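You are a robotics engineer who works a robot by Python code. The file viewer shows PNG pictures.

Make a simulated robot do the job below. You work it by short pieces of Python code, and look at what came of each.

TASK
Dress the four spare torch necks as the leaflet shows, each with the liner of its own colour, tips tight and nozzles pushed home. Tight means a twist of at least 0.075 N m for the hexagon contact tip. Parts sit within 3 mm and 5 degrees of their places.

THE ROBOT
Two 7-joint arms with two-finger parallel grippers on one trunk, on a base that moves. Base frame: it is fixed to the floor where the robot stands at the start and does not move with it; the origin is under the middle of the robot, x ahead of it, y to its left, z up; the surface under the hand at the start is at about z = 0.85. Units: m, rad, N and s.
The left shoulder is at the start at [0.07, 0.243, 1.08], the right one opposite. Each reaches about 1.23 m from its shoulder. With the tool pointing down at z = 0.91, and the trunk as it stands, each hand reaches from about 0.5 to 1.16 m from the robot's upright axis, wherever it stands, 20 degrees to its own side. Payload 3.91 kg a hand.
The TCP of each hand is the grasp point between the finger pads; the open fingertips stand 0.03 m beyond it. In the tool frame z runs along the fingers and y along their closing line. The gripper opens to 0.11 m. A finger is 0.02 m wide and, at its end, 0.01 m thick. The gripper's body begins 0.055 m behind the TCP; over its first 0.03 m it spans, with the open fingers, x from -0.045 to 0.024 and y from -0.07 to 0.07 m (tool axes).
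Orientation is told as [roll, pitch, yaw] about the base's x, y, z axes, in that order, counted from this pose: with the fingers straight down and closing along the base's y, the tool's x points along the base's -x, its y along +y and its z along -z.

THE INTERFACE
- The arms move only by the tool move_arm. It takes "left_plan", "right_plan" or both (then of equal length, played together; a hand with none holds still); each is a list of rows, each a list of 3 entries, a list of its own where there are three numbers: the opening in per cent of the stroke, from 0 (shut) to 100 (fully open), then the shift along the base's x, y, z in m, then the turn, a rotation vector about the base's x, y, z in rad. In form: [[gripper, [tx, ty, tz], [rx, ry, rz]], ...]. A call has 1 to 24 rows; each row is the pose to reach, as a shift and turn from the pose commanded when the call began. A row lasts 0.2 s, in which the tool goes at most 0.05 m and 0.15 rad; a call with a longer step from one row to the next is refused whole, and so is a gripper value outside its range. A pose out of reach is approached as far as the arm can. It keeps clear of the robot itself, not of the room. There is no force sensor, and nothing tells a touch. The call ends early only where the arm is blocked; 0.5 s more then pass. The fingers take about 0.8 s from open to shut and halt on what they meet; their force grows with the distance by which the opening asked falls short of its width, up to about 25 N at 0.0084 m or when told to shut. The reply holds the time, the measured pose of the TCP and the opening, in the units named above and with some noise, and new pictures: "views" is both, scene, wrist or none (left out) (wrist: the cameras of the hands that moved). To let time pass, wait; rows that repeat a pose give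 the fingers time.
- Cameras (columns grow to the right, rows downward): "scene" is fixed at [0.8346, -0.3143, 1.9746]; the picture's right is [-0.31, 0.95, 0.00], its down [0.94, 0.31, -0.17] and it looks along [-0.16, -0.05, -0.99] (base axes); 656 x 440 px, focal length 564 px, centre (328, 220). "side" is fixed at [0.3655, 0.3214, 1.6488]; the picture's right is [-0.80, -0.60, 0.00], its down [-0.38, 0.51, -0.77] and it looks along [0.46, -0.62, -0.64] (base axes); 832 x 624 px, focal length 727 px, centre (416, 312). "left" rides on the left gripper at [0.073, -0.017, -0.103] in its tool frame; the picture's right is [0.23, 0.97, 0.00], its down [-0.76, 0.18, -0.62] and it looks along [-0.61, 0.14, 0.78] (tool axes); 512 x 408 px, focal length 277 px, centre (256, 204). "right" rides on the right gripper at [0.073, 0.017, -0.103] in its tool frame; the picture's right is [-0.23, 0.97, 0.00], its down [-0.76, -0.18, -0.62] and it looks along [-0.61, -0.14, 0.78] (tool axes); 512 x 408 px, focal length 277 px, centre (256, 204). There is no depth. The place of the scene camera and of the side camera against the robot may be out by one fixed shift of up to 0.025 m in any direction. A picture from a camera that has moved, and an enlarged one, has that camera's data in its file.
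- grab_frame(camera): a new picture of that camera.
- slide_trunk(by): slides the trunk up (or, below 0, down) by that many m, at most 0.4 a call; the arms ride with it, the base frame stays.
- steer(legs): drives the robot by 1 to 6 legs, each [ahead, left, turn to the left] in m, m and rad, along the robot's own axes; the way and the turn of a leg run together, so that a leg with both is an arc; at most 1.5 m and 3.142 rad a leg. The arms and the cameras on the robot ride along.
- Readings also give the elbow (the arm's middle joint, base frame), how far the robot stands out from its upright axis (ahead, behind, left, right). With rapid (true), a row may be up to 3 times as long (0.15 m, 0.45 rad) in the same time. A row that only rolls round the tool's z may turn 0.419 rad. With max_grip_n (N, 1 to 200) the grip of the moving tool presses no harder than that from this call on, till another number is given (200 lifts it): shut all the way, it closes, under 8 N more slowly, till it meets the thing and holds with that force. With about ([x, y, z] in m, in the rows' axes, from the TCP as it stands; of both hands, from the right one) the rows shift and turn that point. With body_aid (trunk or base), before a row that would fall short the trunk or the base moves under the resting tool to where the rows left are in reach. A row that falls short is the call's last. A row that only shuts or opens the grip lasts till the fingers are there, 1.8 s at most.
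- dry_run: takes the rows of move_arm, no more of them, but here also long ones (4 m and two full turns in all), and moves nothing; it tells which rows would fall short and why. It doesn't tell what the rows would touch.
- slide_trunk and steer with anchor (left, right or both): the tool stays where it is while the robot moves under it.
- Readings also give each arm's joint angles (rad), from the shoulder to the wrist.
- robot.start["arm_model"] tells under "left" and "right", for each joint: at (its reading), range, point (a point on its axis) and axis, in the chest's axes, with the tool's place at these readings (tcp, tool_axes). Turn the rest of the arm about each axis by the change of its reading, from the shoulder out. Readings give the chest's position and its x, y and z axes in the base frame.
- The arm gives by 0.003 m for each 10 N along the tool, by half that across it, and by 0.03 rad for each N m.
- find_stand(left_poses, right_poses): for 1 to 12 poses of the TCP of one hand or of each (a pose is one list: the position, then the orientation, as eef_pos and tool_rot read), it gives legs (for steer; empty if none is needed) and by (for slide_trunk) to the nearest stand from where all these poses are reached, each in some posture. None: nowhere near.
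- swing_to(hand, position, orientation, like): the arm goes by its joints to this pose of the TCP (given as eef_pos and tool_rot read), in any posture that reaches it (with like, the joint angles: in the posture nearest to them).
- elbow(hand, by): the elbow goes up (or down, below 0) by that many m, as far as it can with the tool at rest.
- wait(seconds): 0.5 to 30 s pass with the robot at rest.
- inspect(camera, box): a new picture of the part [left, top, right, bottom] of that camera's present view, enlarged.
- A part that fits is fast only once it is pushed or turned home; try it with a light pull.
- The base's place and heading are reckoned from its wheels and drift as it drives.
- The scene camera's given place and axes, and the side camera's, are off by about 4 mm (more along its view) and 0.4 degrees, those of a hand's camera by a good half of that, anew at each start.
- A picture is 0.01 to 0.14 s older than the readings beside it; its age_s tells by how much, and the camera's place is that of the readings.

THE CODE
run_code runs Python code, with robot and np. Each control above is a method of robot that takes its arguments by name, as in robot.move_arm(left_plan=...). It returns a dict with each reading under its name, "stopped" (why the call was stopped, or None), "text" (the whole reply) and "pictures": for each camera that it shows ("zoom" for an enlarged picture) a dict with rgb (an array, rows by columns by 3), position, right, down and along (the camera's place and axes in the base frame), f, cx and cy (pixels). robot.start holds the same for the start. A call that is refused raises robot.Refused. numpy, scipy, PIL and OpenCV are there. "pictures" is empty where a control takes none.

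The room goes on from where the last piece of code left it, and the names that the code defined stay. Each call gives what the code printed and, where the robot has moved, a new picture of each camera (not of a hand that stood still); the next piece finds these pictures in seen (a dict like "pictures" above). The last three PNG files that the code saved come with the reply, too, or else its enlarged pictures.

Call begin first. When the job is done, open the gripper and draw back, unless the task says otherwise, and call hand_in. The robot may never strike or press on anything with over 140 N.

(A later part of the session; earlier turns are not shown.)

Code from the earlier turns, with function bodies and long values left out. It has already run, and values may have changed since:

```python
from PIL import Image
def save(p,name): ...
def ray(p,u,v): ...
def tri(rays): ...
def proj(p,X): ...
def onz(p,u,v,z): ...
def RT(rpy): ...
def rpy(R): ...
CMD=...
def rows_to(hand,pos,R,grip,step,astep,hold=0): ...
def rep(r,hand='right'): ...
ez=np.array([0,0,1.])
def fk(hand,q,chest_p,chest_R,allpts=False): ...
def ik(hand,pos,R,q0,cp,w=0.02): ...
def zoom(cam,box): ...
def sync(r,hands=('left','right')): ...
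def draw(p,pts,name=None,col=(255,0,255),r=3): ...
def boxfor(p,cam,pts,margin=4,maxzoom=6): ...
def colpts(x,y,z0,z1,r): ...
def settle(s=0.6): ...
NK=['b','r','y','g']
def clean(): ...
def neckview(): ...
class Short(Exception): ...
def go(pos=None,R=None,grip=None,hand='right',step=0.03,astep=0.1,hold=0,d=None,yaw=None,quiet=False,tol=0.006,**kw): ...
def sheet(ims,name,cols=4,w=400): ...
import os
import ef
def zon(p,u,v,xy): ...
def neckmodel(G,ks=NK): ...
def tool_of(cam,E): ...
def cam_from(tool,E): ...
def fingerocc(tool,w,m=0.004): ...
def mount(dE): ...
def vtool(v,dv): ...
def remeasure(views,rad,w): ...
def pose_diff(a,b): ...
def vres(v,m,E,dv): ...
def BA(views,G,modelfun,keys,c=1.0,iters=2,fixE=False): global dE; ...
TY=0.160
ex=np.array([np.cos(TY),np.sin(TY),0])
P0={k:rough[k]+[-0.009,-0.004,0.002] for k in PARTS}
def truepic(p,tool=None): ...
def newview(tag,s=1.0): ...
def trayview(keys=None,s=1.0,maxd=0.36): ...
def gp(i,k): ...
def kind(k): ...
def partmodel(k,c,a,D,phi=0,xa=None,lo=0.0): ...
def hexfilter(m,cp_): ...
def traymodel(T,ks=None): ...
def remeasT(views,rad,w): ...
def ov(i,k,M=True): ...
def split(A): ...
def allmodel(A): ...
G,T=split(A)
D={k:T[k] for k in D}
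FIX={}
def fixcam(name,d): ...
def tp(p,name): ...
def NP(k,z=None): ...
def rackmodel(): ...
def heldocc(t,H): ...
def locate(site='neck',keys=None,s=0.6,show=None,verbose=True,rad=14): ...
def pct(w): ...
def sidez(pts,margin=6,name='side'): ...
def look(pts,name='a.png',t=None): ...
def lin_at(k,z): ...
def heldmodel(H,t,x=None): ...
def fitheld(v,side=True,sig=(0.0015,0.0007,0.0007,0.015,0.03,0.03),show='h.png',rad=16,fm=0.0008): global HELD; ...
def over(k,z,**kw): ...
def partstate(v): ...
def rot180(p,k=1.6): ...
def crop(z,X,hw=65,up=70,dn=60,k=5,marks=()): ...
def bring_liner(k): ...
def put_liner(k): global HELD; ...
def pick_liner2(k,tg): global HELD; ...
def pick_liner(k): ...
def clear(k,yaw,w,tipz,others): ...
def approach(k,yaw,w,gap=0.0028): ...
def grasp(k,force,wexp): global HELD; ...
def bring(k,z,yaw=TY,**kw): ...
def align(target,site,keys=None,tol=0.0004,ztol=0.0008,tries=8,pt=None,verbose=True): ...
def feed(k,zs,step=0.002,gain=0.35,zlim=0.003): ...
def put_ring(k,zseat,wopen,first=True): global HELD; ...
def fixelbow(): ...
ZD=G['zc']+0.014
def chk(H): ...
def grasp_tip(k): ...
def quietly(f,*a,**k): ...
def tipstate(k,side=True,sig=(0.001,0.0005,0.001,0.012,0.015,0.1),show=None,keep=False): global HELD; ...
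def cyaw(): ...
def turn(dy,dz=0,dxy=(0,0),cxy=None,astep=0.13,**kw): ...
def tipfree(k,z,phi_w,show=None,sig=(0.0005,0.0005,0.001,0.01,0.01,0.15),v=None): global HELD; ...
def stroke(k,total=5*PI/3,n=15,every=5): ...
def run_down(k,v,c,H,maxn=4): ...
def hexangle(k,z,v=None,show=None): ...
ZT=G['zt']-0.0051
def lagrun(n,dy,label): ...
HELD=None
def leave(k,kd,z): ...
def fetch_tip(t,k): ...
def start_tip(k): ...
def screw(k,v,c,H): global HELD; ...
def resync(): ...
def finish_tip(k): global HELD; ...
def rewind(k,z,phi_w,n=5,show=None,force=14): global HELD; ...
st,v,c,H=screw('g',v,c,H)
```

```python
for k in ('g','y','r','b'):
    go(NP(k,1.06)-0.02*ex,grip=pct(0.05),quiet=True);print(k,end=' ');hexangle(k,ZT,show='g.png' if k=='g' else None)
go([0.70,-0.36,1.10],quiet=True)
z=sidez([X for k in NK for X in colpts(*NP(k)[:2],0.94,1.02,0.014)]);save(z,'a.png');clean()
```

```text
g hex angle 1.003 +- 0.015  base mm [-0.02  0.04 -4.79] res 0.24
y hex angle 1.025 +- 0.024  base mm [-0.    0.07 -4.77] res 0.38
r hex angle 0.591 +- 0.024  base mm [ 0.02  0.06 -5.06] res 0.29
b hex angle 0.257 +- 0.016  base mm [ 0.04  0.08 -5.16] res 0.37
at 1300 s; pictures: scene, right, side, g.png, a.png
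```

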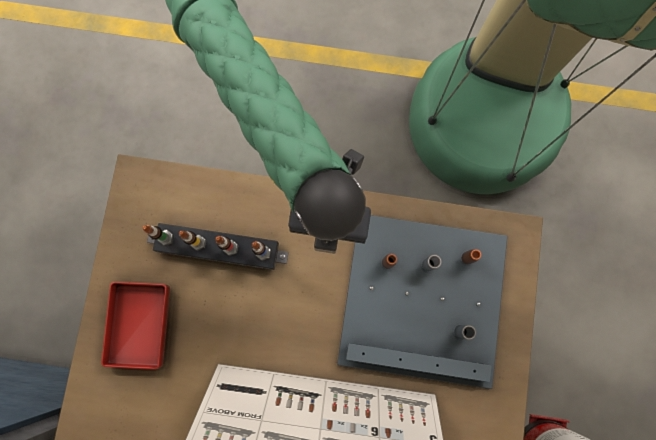

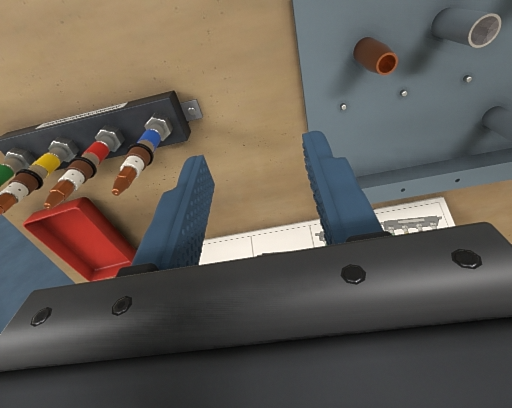

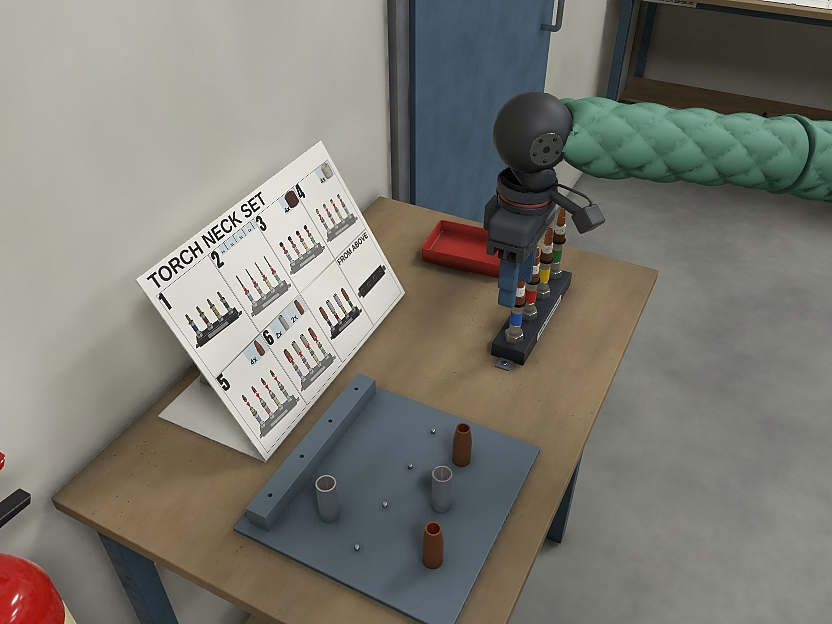

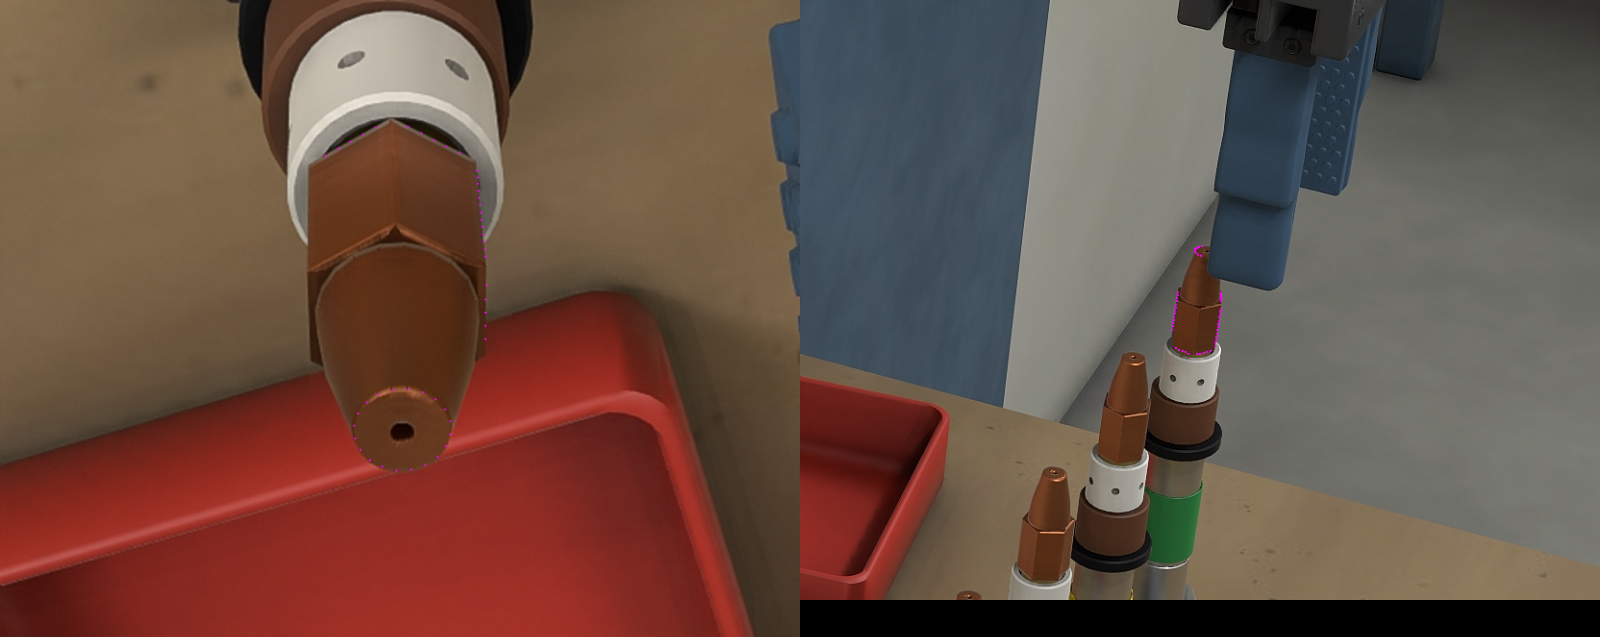

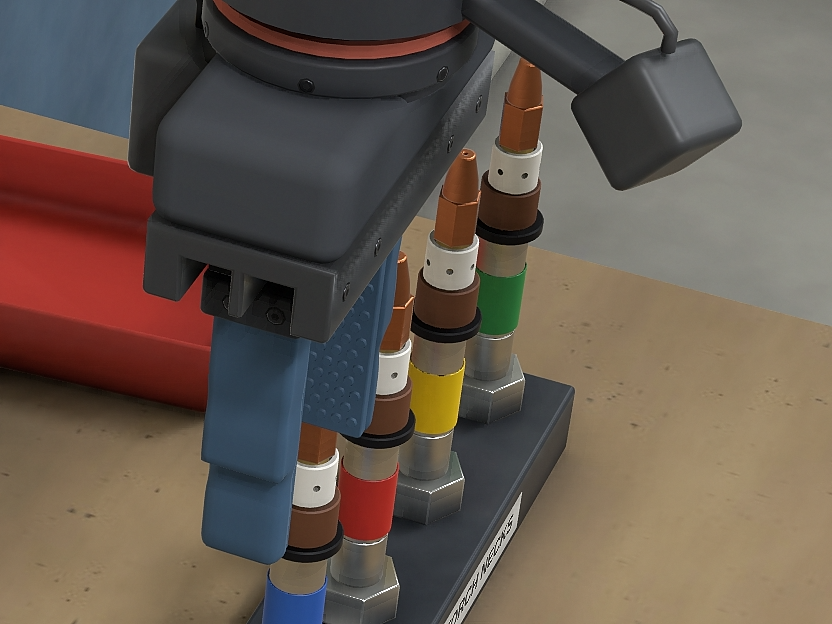

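```python
go(NP('y',1.10),quiet=True,grip=pct(0.03));go(NP('y',1.06),quiet=True)
v=align(NP('y',1.06),'neck',tol=0.001,ztol=0.001,tries=3)
go(d=[0,0,ZT+0.035-1.06],yaw=-0.156,step=0.01,quiet=True);hexangle('y',ZT,show='a.png')
turn(0.45,cxy=np.zeros(3));hexangle('y',ZT,show='b.png')
turn(2.05-cyaw(),cxy=np.zeros(3),astep=0.2);hexangle('y',ZT,show='c.png')
leave('y','t',ZT)
```

```text
align [[1.16, 2.22, -2.45], [0.42, 0.7, -1.4], [0.63, -0.5, -0.39]] res 0.22 sd [0.12 0.13 0.1 ]
hex angle 0.884 +- 0.012  base mm [-0.07  0.04 -4.76] res 0.28
hex angle 0.861 +- 0.016  base mm [-0.1   0.03 -4.75] res 0.30
hex angle 0.870 +- 0.016  base mm [ 0.06  0.09 -4.91] res 0.37
at 1319 s; pictures: scene, right, side, a.png, b.png, c.png
```

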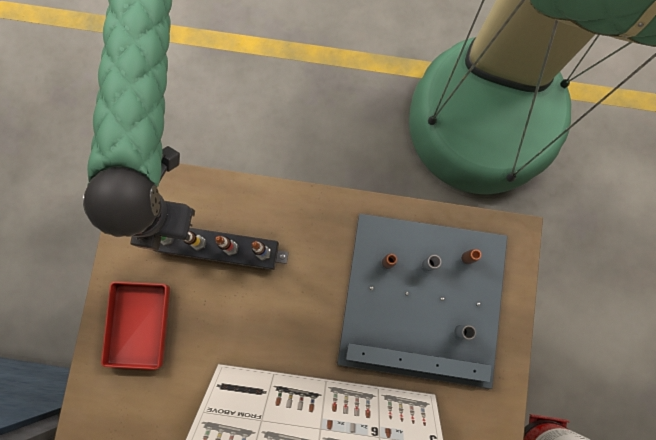

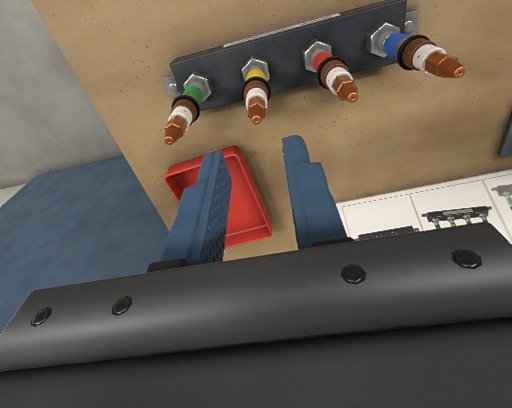

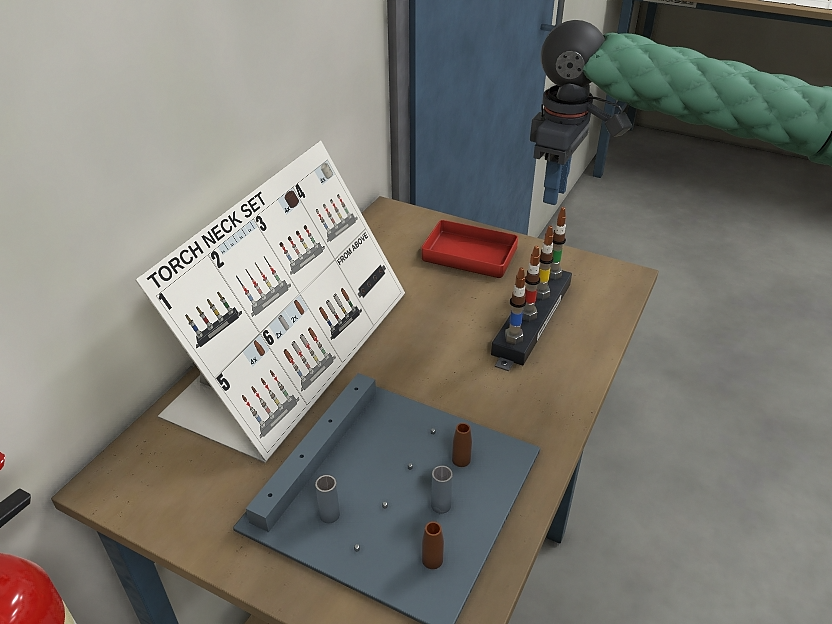

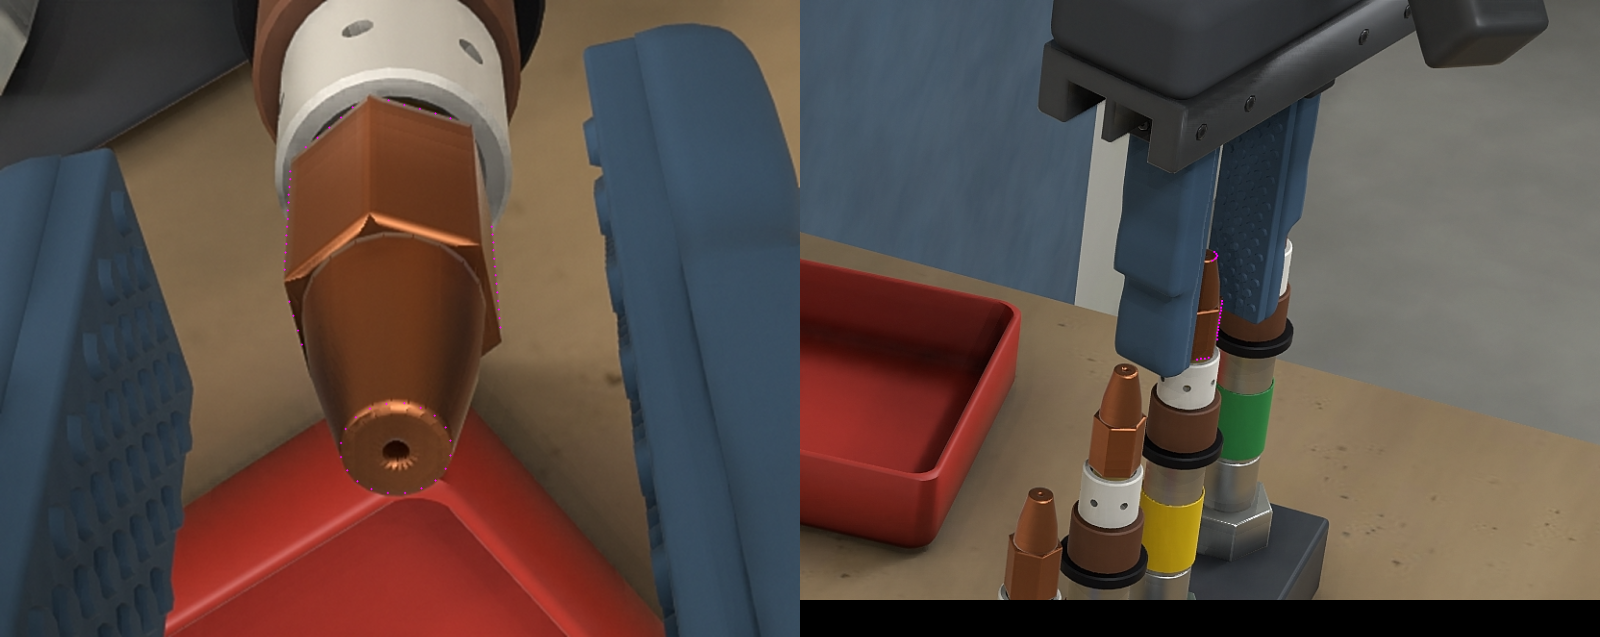

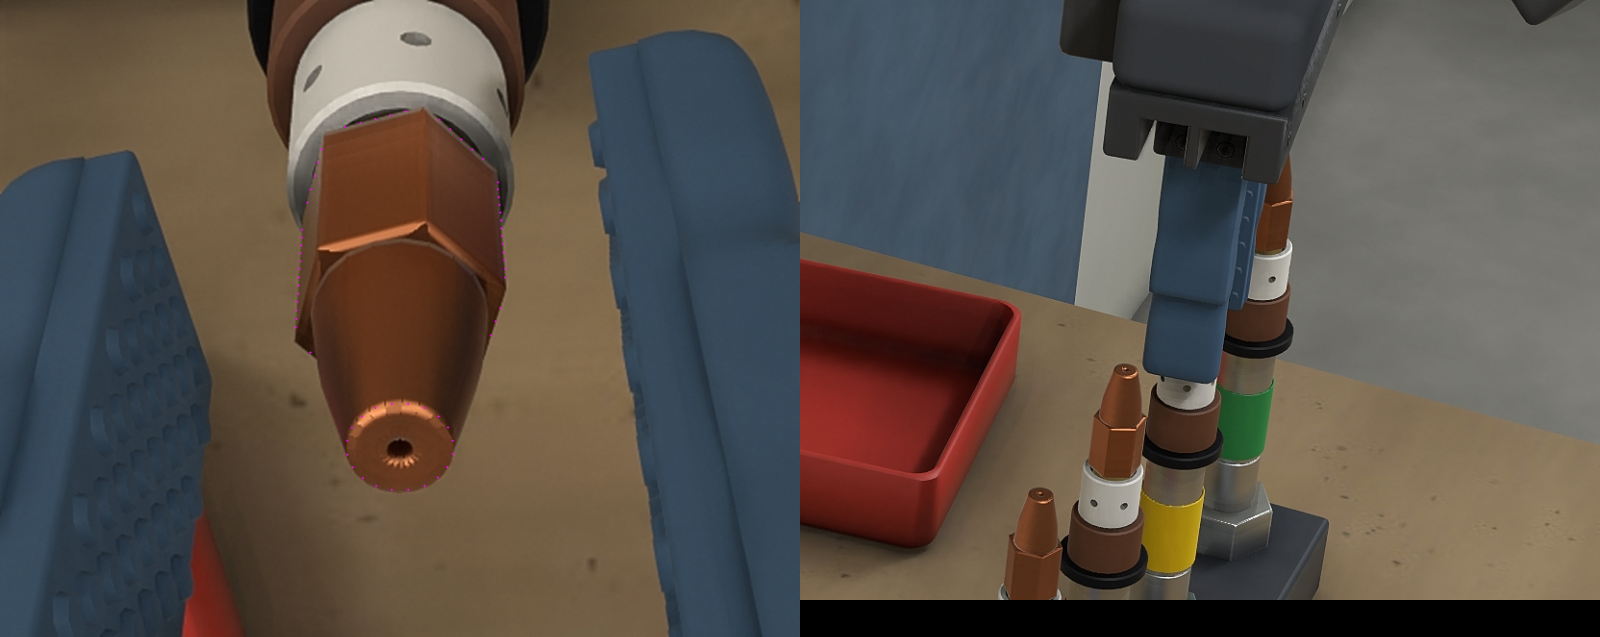

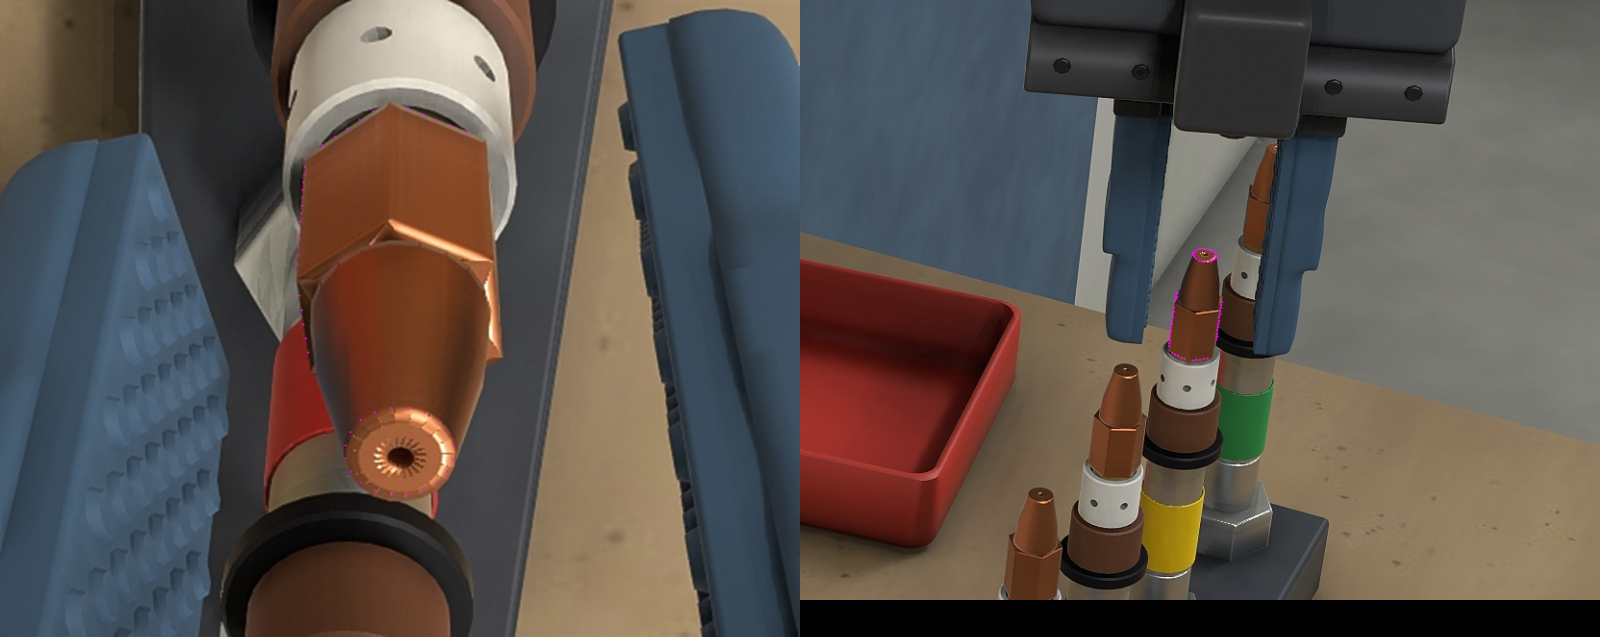

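```python
go([0.64,-0.62,1.12],quiet=True);settle()
def zfit(m,occ,names,pics,w=3,rad=0):
    x=np.zeros(3)
    def sh(x): return {n:(p[0],)+tuple((q+x if isinstance(q,np.ndarray) and i in ((0,1) if p[0]=='line' else (0,)) else q) for i,q in enumerate(p[1:])) for n,p in m.items()}
    for ww in (w,2):
        mm=sh(x);Ms=[ef.measure(ef.samples(mm,occ,cam,p,0.0004,lambda n,h=hexfilter(mm,cam[0]):names(n) and h(n)),p,ww,thr=2.0) for p,cam in pics]
        x,C,res=ef.gn(lambda x:np.concatenate([ef.resid(M,sh(x),cam,p) for M,(p,cam) in zip(Ms,pics)]),np.zeros(3),np.array([0.00003,0.00003,0.002]),[1e-5]*3,c=0.5)
    return round(x[2]*1e3,2)
HEX=dict(b=0.257,r=0.6,y=0.875,g=1.01);ims=[]
for k in NK:
    z=sidez(colpts(*NP(k)[:2],0.94,1.02,0.014));pics=[(z,FIX['side']['cam'])];out={}
    m,occ=neckmodel(G,[k]);out['collar']=zfit(m,occ,lambda n:n.split('.')[1] in('cnear','b1'),pics)
    m,occ=partmodel('d1',NP(k,ZD),ez,D);out['diff']=zfit(m,occ,lambda n:n.endswith('bot'),pics)
    m,occ=partmodel('t1',NP(k,G['zt']-0.005),ez,D,HEX[k]);out['tiptop']=zfit(m,occ,lambda n:n.endswith('top'),pics);out['tipbase']=zfit(m,occ,lambda n:'.hb' in n,pics)
    print(k,out);ims.append(crop(z,NP(k,0.982),hw=55,up=140,dn=150,k=3))
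Image.fromarray(np.hstack(ims)).save('a.png');clean()
```

```text
b {'collar': np.float64(-0.02), 'diff': np.float64(-0.18), 'tiptop': np.float64(-0.4), 'tipbase': np.float64(-0.2)}
r {'collar': np.float64(-0.01), 'diff': np.float64(-0.11), 'tiptop': np.float64(-0.33), 'tipbase': np.float64(-0.3)}
y {'collar': np.float64(-0.01), 'diff': np.float64(0.07), 'tiptop': np.float64(-0.13), 'tipbase': np.float64(-1.02)}
g {'collar': np.float64(-0.02), 'diff': np.float64(-0.13), 'tiptop': np.float64(-0.05), 'tipbase': np.float64(0.29)}
at 1322 s; pictures: scene, right, side, a.png
```

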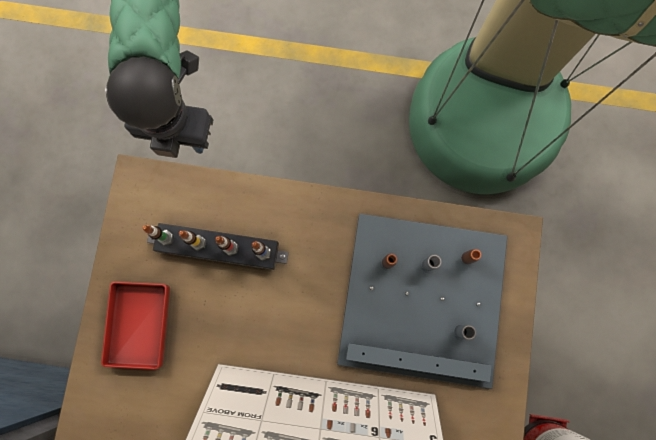

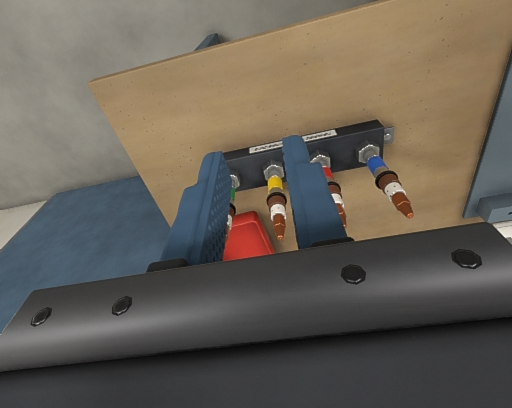

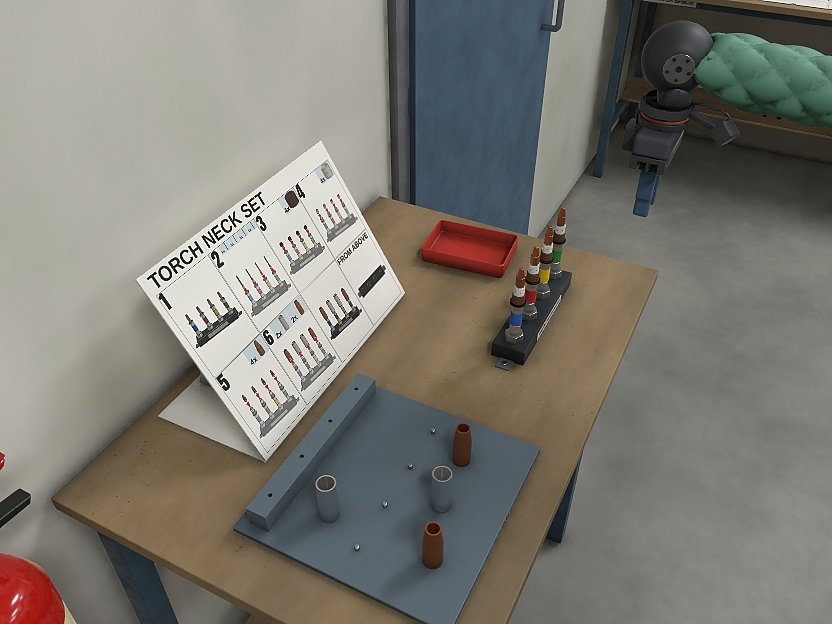

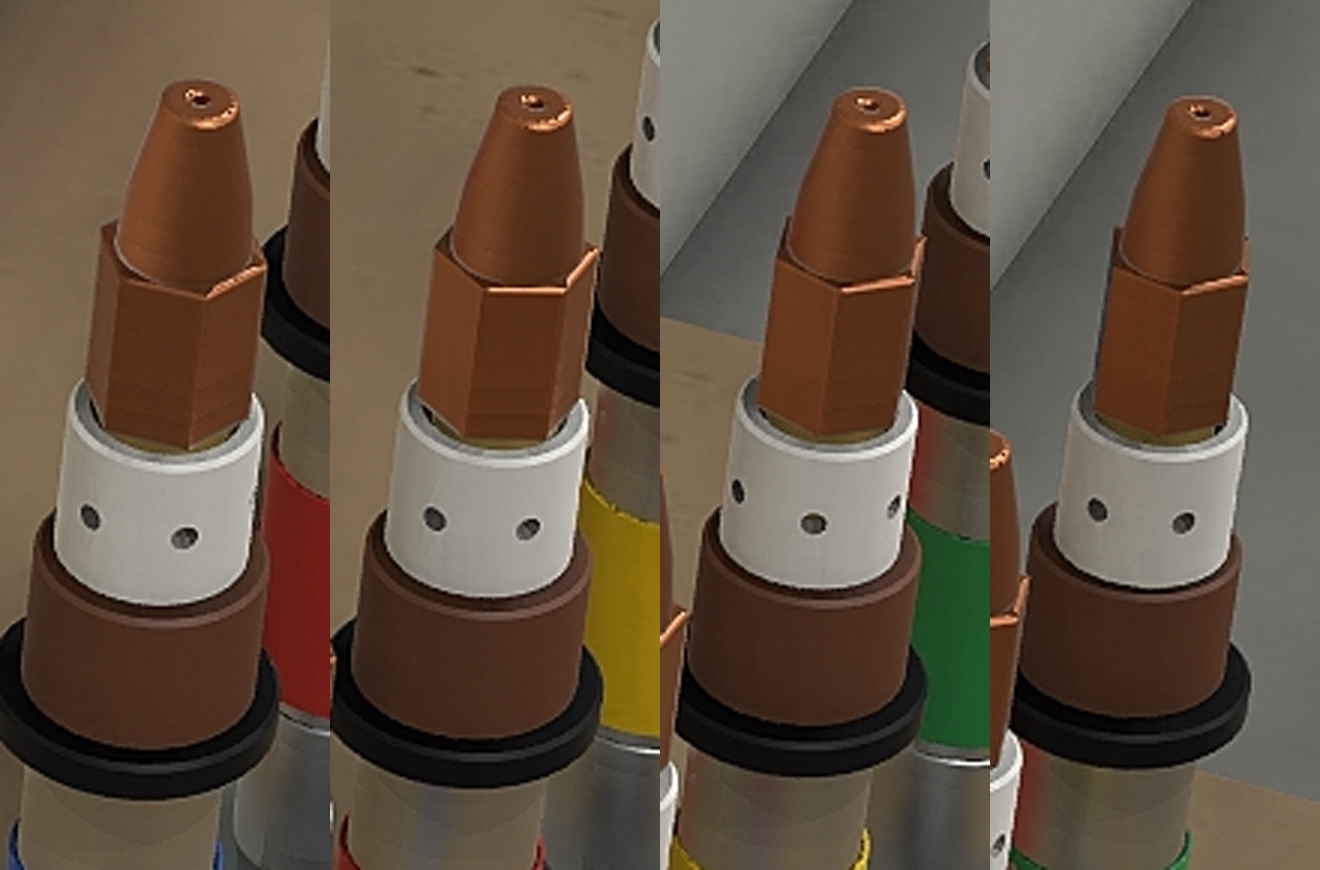

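```python
SN=(0.001,0.0005,0.0007,0.012,0.02,0.03)
def approach_n(k,yaw=TY,w=0.04,gap=0.014):
    X=P0[k];p=CMD['right'][0]
    go([p[0],p[1],max(p[2],1.11)],quiet=True)
    go([X[0],X[1],1.09],yaw=yaw,grip=pct(w),quiet=True);go([X[0],X[1],0.975],quiet=True);quietly(resync)
    v=align(np.array([X[0],X[1],0.975]),'tray',tol=0.0012,ztol=0.002,tries=3)
    zt_=T['z0']+gap+0.03
    go(d=[0,0,zt_-0.975],step=0.012,quiet=True)
    return align(np.array([X[0],X[1],zt_]),'tray',tol=0.0005,ztol=0.001)
def fetch_nozzle(n,k,show='h.png'):
    approach_n(n);grasp(n,25,0.0252)
    p=CMD['right'][0];go([p[0],p[1],1.115],quiet=True)
    go(NP(k,1.115),yaw=TY,quiet=True);go(NP(k,1.030+HELD['c'][2]),quiet=True,step=0.015)
    chk(fitheld(locate(),sig=SN,show=show))
fetch_nozzle('nc1','b')
```

```text
align [[0.34, 2.83, -1.15], [-0.18, 0.43, -0.13]] res 0.31 sd [0.06 0.05 0.08]
  align [[1.22, -1.17, -0.62], [0.31, -0.71, -0.05], [0.39, -0.71, -0.08], [0.42, -0.34, 0.69]] res 0.24 sd [0.06 0.03 0.07]
t 1338.9 right pos [0.6915, -0.2365, 0.9023] err mm [ 0.5 -1.6 -1. ] rot [0.003, 0.006, 0.156] w 0.0251 q [1.154, 0.922, -1.346, 1.988, 1.297, -1.566, 0.883]
loc [ 0.7516 -0.4787  1.0734] -cmd [-0.2  -2.62 -1.33 -1.21 -3.11 -4.76] -read [-0.14  0.39 -0.71] sd [0.15 0.13 0.17] res 0.35 n 673 w 0.0251
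held nc1 c [ 0.25 -0.11 44.58] a [-0.0006  0.0002 -1.    ] phi 0.000 dx [-0.14  0.06 -0.1   7.02 -0.18  0.  ] sd [ 0.05  0.04  0.08  1.13  1.32 30.  ] res 0.32 [414, 182]
at 1348 s; pictures: scene, right, side, h.png
```

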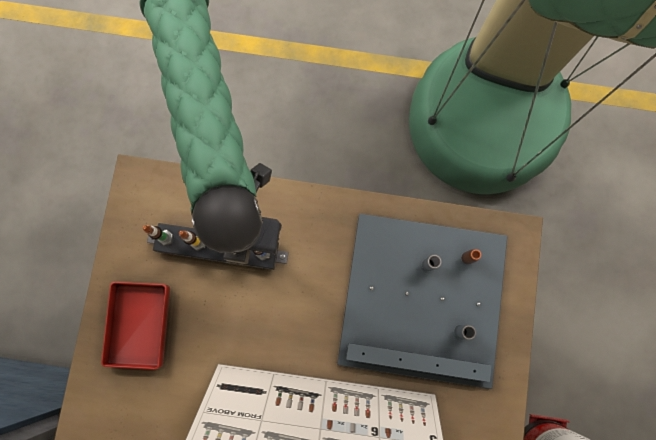

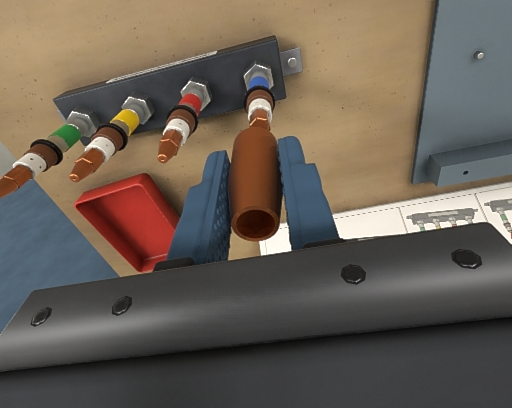

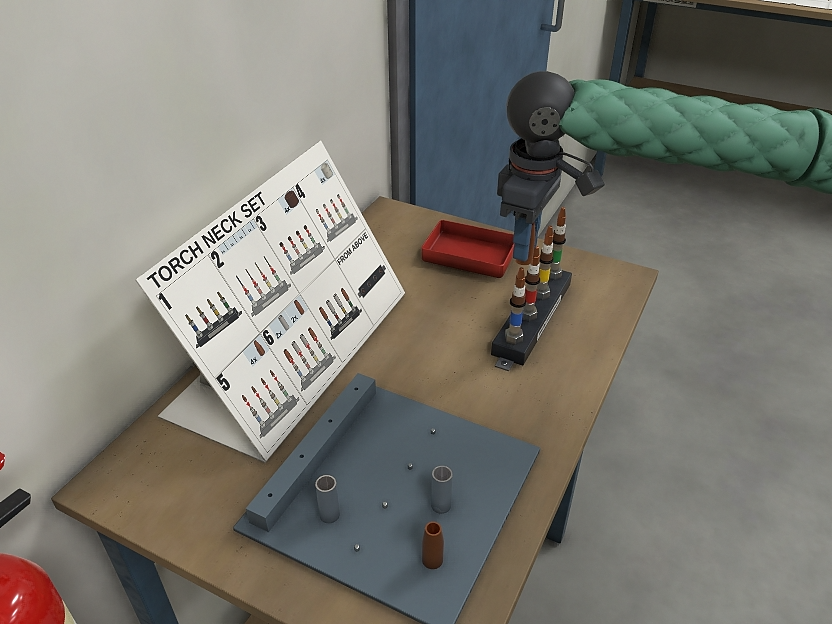

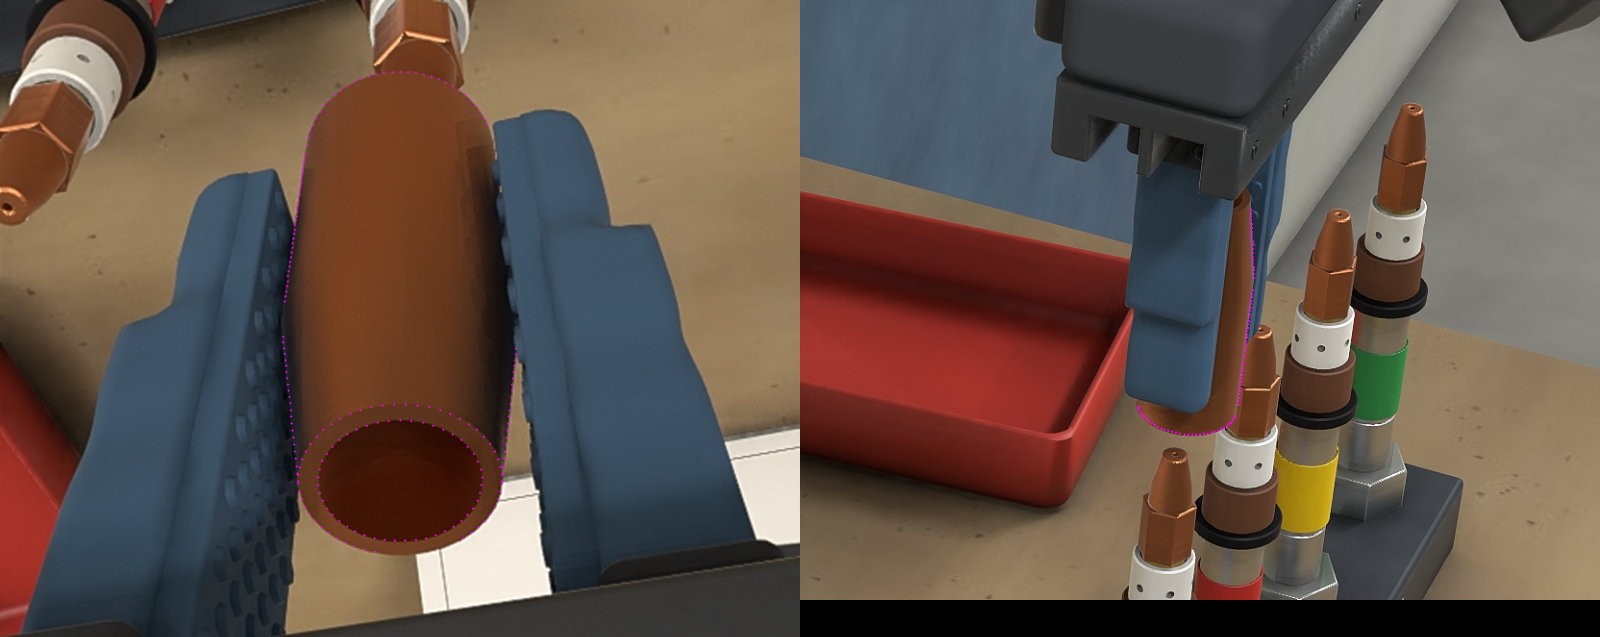

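```python
def nozstate(k,show=None,fit=True):
    global HELD
    v=locate(verbose=False);H0=HELD
    if fit: H=quietly(fitheld,v,sig=(0.001,0.0005,0.0015,0.012,0.02,0.03),show=show,rad=8)
    else: H=HELD
    c,a=partstate(v);t=v['tool']
    print('base over collar',np.round(1e3*(c-NP(k,G['zc'])),2),'tilt',np.round(a[:2],3),'in hand',np.round(1e3*H['c'],2),'tool-cmd',np.round(1e3*pose_diff(t,CMD['right']),1),'w',v['r']['right_gripper_width'],'res %.2f'%v['med'])
    return v,c,H
def lower_nozzle(k):
    resync()
    v=locate(verbose=False)
    v=over(k,1.020,ztol=0.002,tol=0.001,tries=4)
    e=partstate(v)[0]-NP(k);go(d=[-0.4*e[0],-0.4*e[1],-0.030],step=0.006,quiet=True)
    v=align(NP(k,0.990),'neck',pt=HELD['c'],tol=0.0008,ztol=0.002,tries=4)
    go(d=[0,0,-0.018],step=0.004,quiet=True)
    v=align(NP(k,0.972),'neck',pt=HELD['c'],tol=0.00035,ztol=0.001,tries=10)
    v,c,H=nozstate(k);z00=v['tool'][0][2]-CMD['right'][0][2]
    for i in range(12):
        e=c-NP(k);go(d=[-0.3*e[0],-0.3*e[1],-0.002],step=0.001,quiet=True);v,c,H=nozstate(k)
        if v['tool'][0][2]-CMD['right'][0][2]-z00>0.002: break
    return v,c,z00
v,c,z00=lower_nozzle('b')
look(colpts(*NP('b')[:2],0.94,1.0,0.018),'a.png',v['tool'])
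```

```text
resync mm [-0.1 -3.2 -1.8]
  align [[0.26, -0.36, 0.35]] res 0.34 sd [0.14 0.12 0.17]
  align [[-0.04, 0.67, 0.96]] res 0.31 sd [0.12 0.1  0.17]
  align [[-0.06, 0.14, 1.14], [-0.1, 0.11, 0.64]] res 0.31 sd [0.11 0.08 0.17]
base over collar [-0.24  0.08 18.07] tilt [0.002 0.004] in hand [ 0.4  -0.11 44.5 ] tool-cmd [-0.1  0.4  1.4 -3.2 -1.6 -4.7] w 0.0251 res 0.32
base over collar [-0.18  0.08 17.33] tilt [0.005 0.005] in hand [ 0.4  -0.11 44.55] tool-cmd [ 0.   0.5  2.7 -3.7  1.2 -4.7] w 0.0251 res 0.35
base over collar [-0.16  0.06 14.7 ] tilt [0.01  0.003] in hand [ 0.51 -0.09 44.55] tool-cmd [ 0.2  0.4  2.1 -1.6  3.6 -3.7] w 0.0251 res 0.34
base over collar [-0.17  0.07 12.36] tilt [0.011 0.005] in hand [ 0.6  -0.07 44.49] tool-cmd [ 0.2  0.5  1.7 -3.9  2.7 -4.4] w 0.0251 res 0.32
base over collar [-0.23  0.08 11.59] tilt [0.011 0.005] in hand [ 0.63 -0.05 44.46] tool-cmd [ 0.1  0.5  2.9 -4.4  2.4 -4.6] w 0.0251 res 0.32
base over collar [-0.26  0.09 10.8 ] tilt [0.023 0.007] in hand [ 1.14 -0.03 44.48] tool-cmd [ 0.5  0.6  4.1 -4.9  1.4 -4.5] w 0.0251 res 0.35
at 1363 s; pictures: scene, right, side, a.png
```

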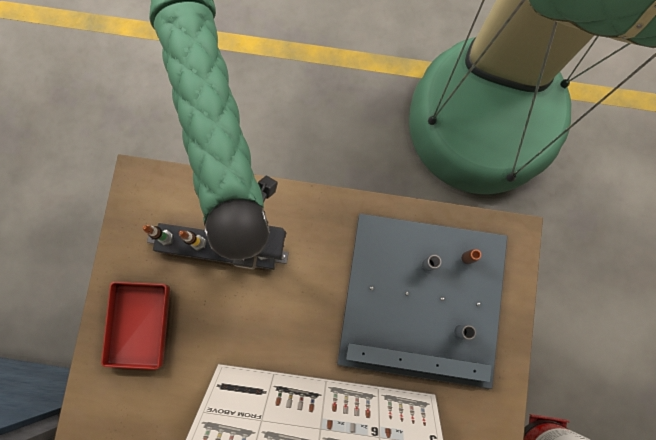

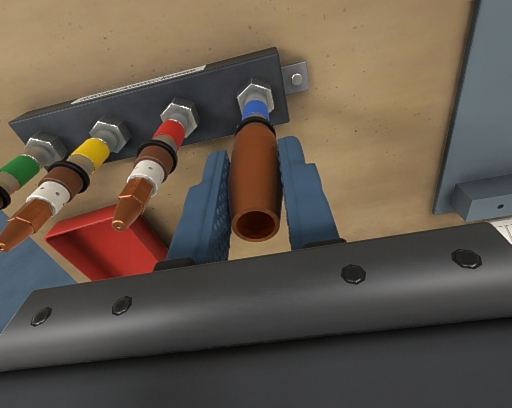

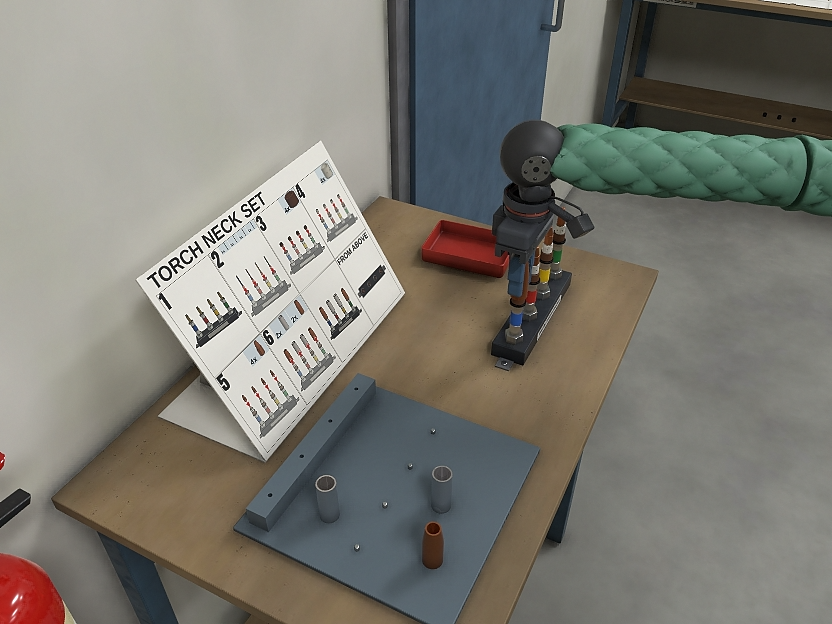

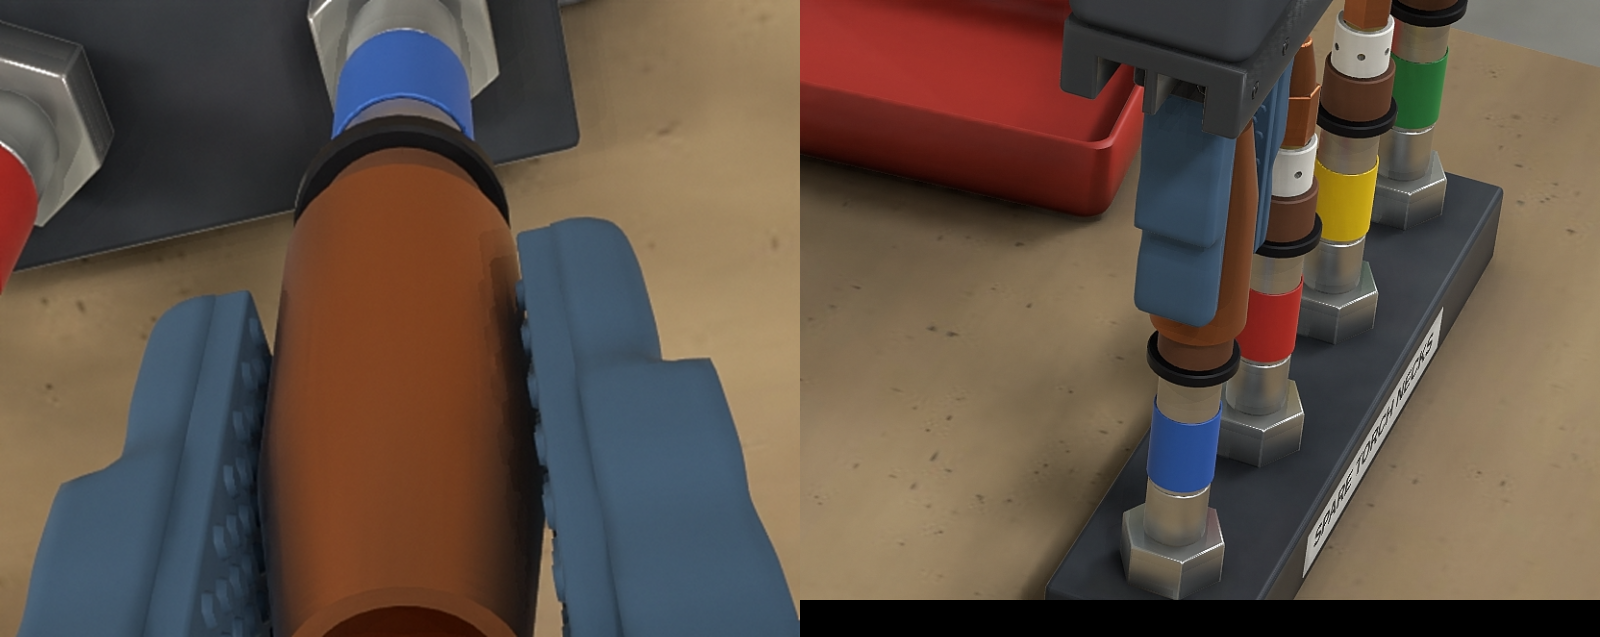

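```python
def push(k,n,z00,maxlag=0.008,dz=0.0015):
    v,c,H=nozstate(k)
    for i in range(n):
        t=v['tool'];a=t[1]@H['a'];e=c+a*0.03-NP(k)
        go(d=[-0.6*e[0],-0.6*e[1],-dz],step=0.001,quiet=True,tol=0.013);v,c,H=nozstate(k)
        lag=v['tool'][0][2]-CMD['right'][0][2]-z00
        if lag>maxlag or np.hypot(*(v['tool'][1]@H['a'])[:2])>0.05: break
    return v,c,H
v,c,H=push('b',7,z00,maxlag=0.006)
look(colpts(*NP('b')[:2],0.94,1.0,0.018),'a.png',v['tool'])
```

```text
base over collar [-0.27  0.07 10.79] tilt [0.024 0.007] in hand [ 1.16 -0.04 44.47] tool-cmd [ 0.5  0.6  4.1 -4.9  1.6 -4.5] w 0.0251 res 0.33
base over collar [-0.28  0.07  9.91] tilt [0.021 0.007] in hand [ 1.21 -0.03 44.47] tool-cmd [ 0.7  0.8  4.7 -4.6 -2.6 -4.6] w 0.0251 res 0.31
base over collar [-0.27  0.08  9.8 ] tilt [0.021 0.007] in hand [ 1.21 -0.02 44.46] tool-cmd [ 0.8  1.   6.1 -4.4 -3.3 -4.7] w 0.0251 res 0.32
base over collar [-0.29  0.09  9.32] tilt [0.022 0.005] in hand [ 1.22 -0.01 44.46] tool-cmd [ 1.1  1.   7.1 -2.7 -2.4 -4.2] w 0.0251 res 0.30
base over collar [-0.36  0.08  5.86] tilt [0.023 0.003] in hand [ 1.26  0.02 44.47] tool-cmd [ 1.3  1.1  5.2 -1.9 -1.8 -4.1] w 0.0251 res 0.31
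base over collar [-0.37  0.06  4.49] tilt [0.019 0.005] in hand [ 1.25  0.01 44.47] tool-cmd [ 1.3  1.3  5.3 -3.4 -6.2 -4.4] w 0.0251 res 0.31
base over collar [-0.37  0.04  3.39] tilt [0.018 0.005] in hand [ 1.24 -0.   44.46] tool-cmd [ 1.4  1.4  5.7 -3.3 -7.  -4.5] w 0.0251 res 0.30
base over collar [-0.35  0.03  2.27] tilt [0.017 0.005] in hand [ 1.23 -0.01 44.44] tool-cmd [ 1.5  1.5  6.1 -3.4 -7.1 -4.7] w 0.0251 res 0.32
at 1372 s; pictures: scene, right, side, a.png
```

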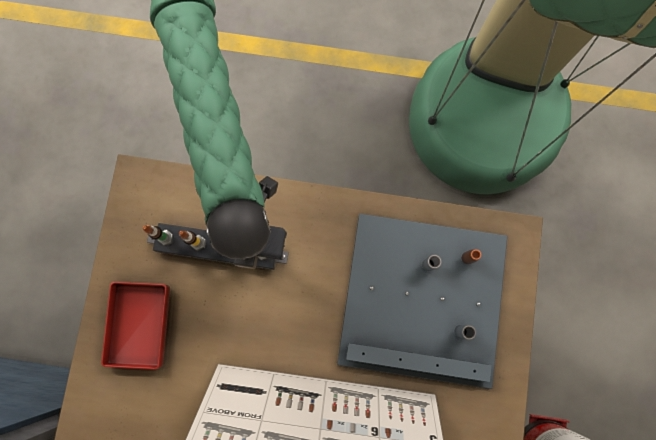

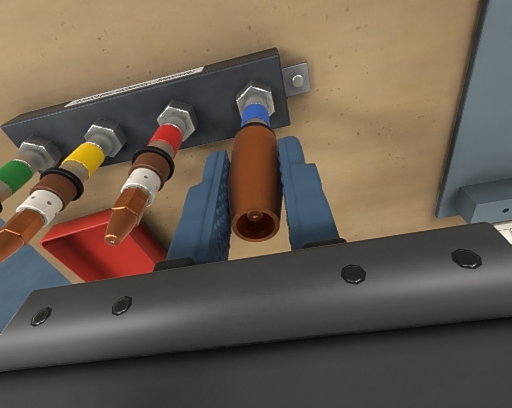

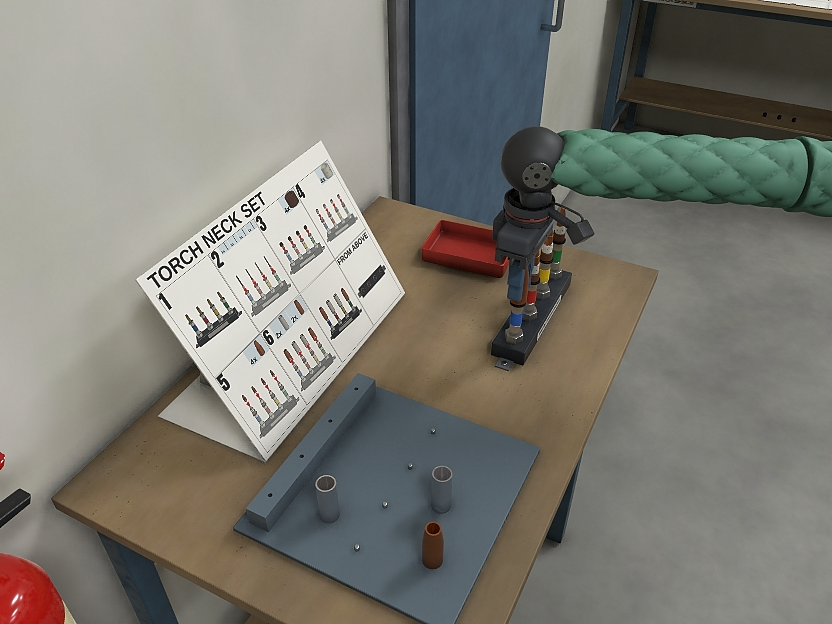

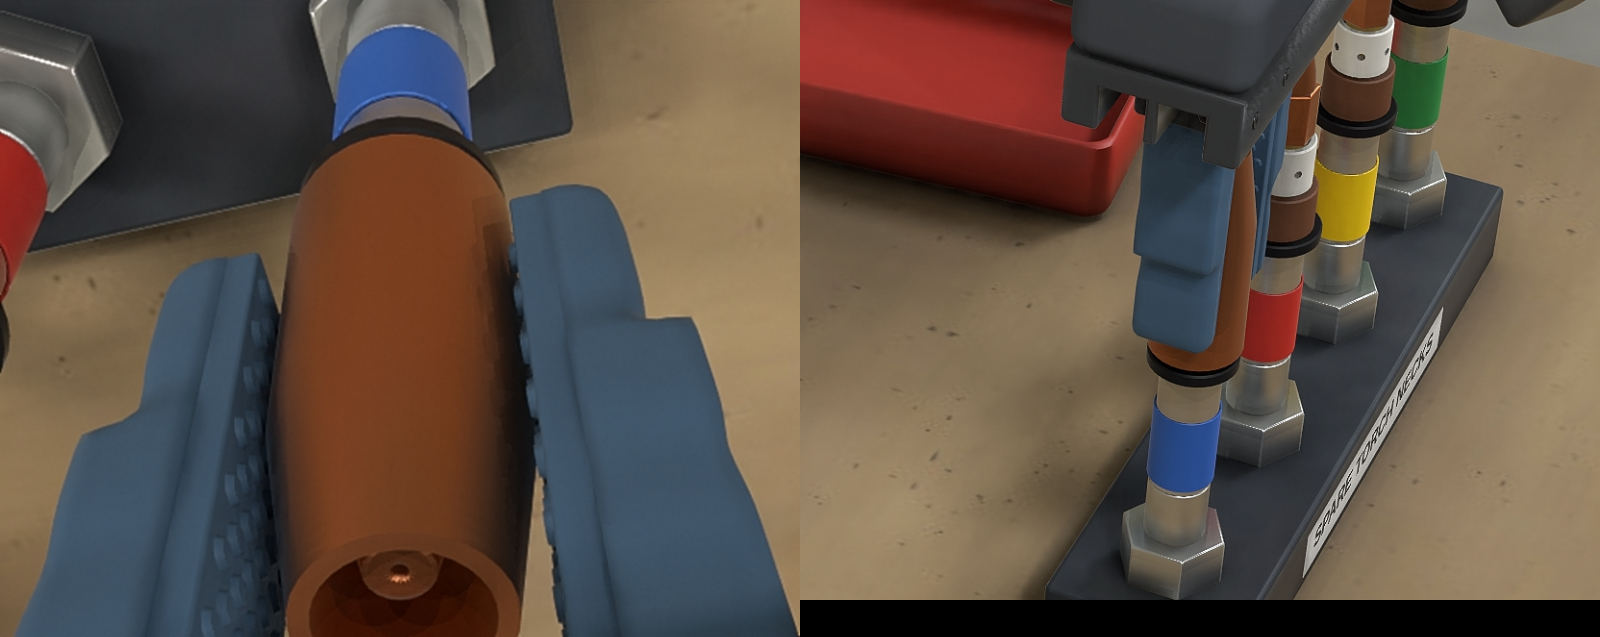

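```python
v,c,H=push('b',6,z00,maxlag=0.0085)
look(colpts(*NP('b')[:2],0.94,1.0,0.018),'a.png',v['tool'])
```

```text
base over collar [-0.34  0.03  2.25] tilt [0.017 0.005] in hand [ 1.22 -0.01 44.44] tool-cmd [ 1.5  1.5  6.  -3.4 -7.  -4.7] w 0.0251 res 0.32
base over collar [-0.38  0.02  1.07] tilt [0.017 0.005] in hand [ 1.24 -0.01 44.46] tool-cmd [ 1.6  1.6  6.4 -3.2 -7.1 -4.7] w 0.0251 res 0.32
base over collar [-0.41  0.04  0.13] tilt [0.018 0.004] in hand [ 1.24  0.   44.47] tool-cmd [ 1.6  1.6  6.9 -2.  -7.  -4.1] w 0.0251 res 0.32
base over collar [-0.4   0.04  0.13] tilt [0.017 0.003] in hand [ 1.23  0.01 44.45] tool-cmd [ 1.7  1.7  8.4 -1.7 -7.5 -3.9] w 0.0251 res 0.31
base over collar [-0.3   0.07 -0.03] tilt [0.009 0.   ] in hand [ 0.92  0.05 42.99] tool-cmd [ 1.6  1.7  8.3 -0.7 -5.7 -3.6] w 0.025 res 0.32
base over collar [-0.29  0.08 -0.1 ] tilt [ 0.008 -0.   ] in hand [ 0.88  0.05 43.03] tool-cmd [ 1.5  1.7  9.8 -0.6 -6.8 -3.5] w 0.025 res 0.31
base over collar [-0.33  0.06 -0.05] tilt [0.008 0.   ] in hand [ 0.9   0.02 40.48] tool-cmd [ 1.5  1.8  8.8 -0.8 -6.2 -3.1] w 0.0252 res 0.31
at 1380 s; pictures: scene, right, side, a.png
```

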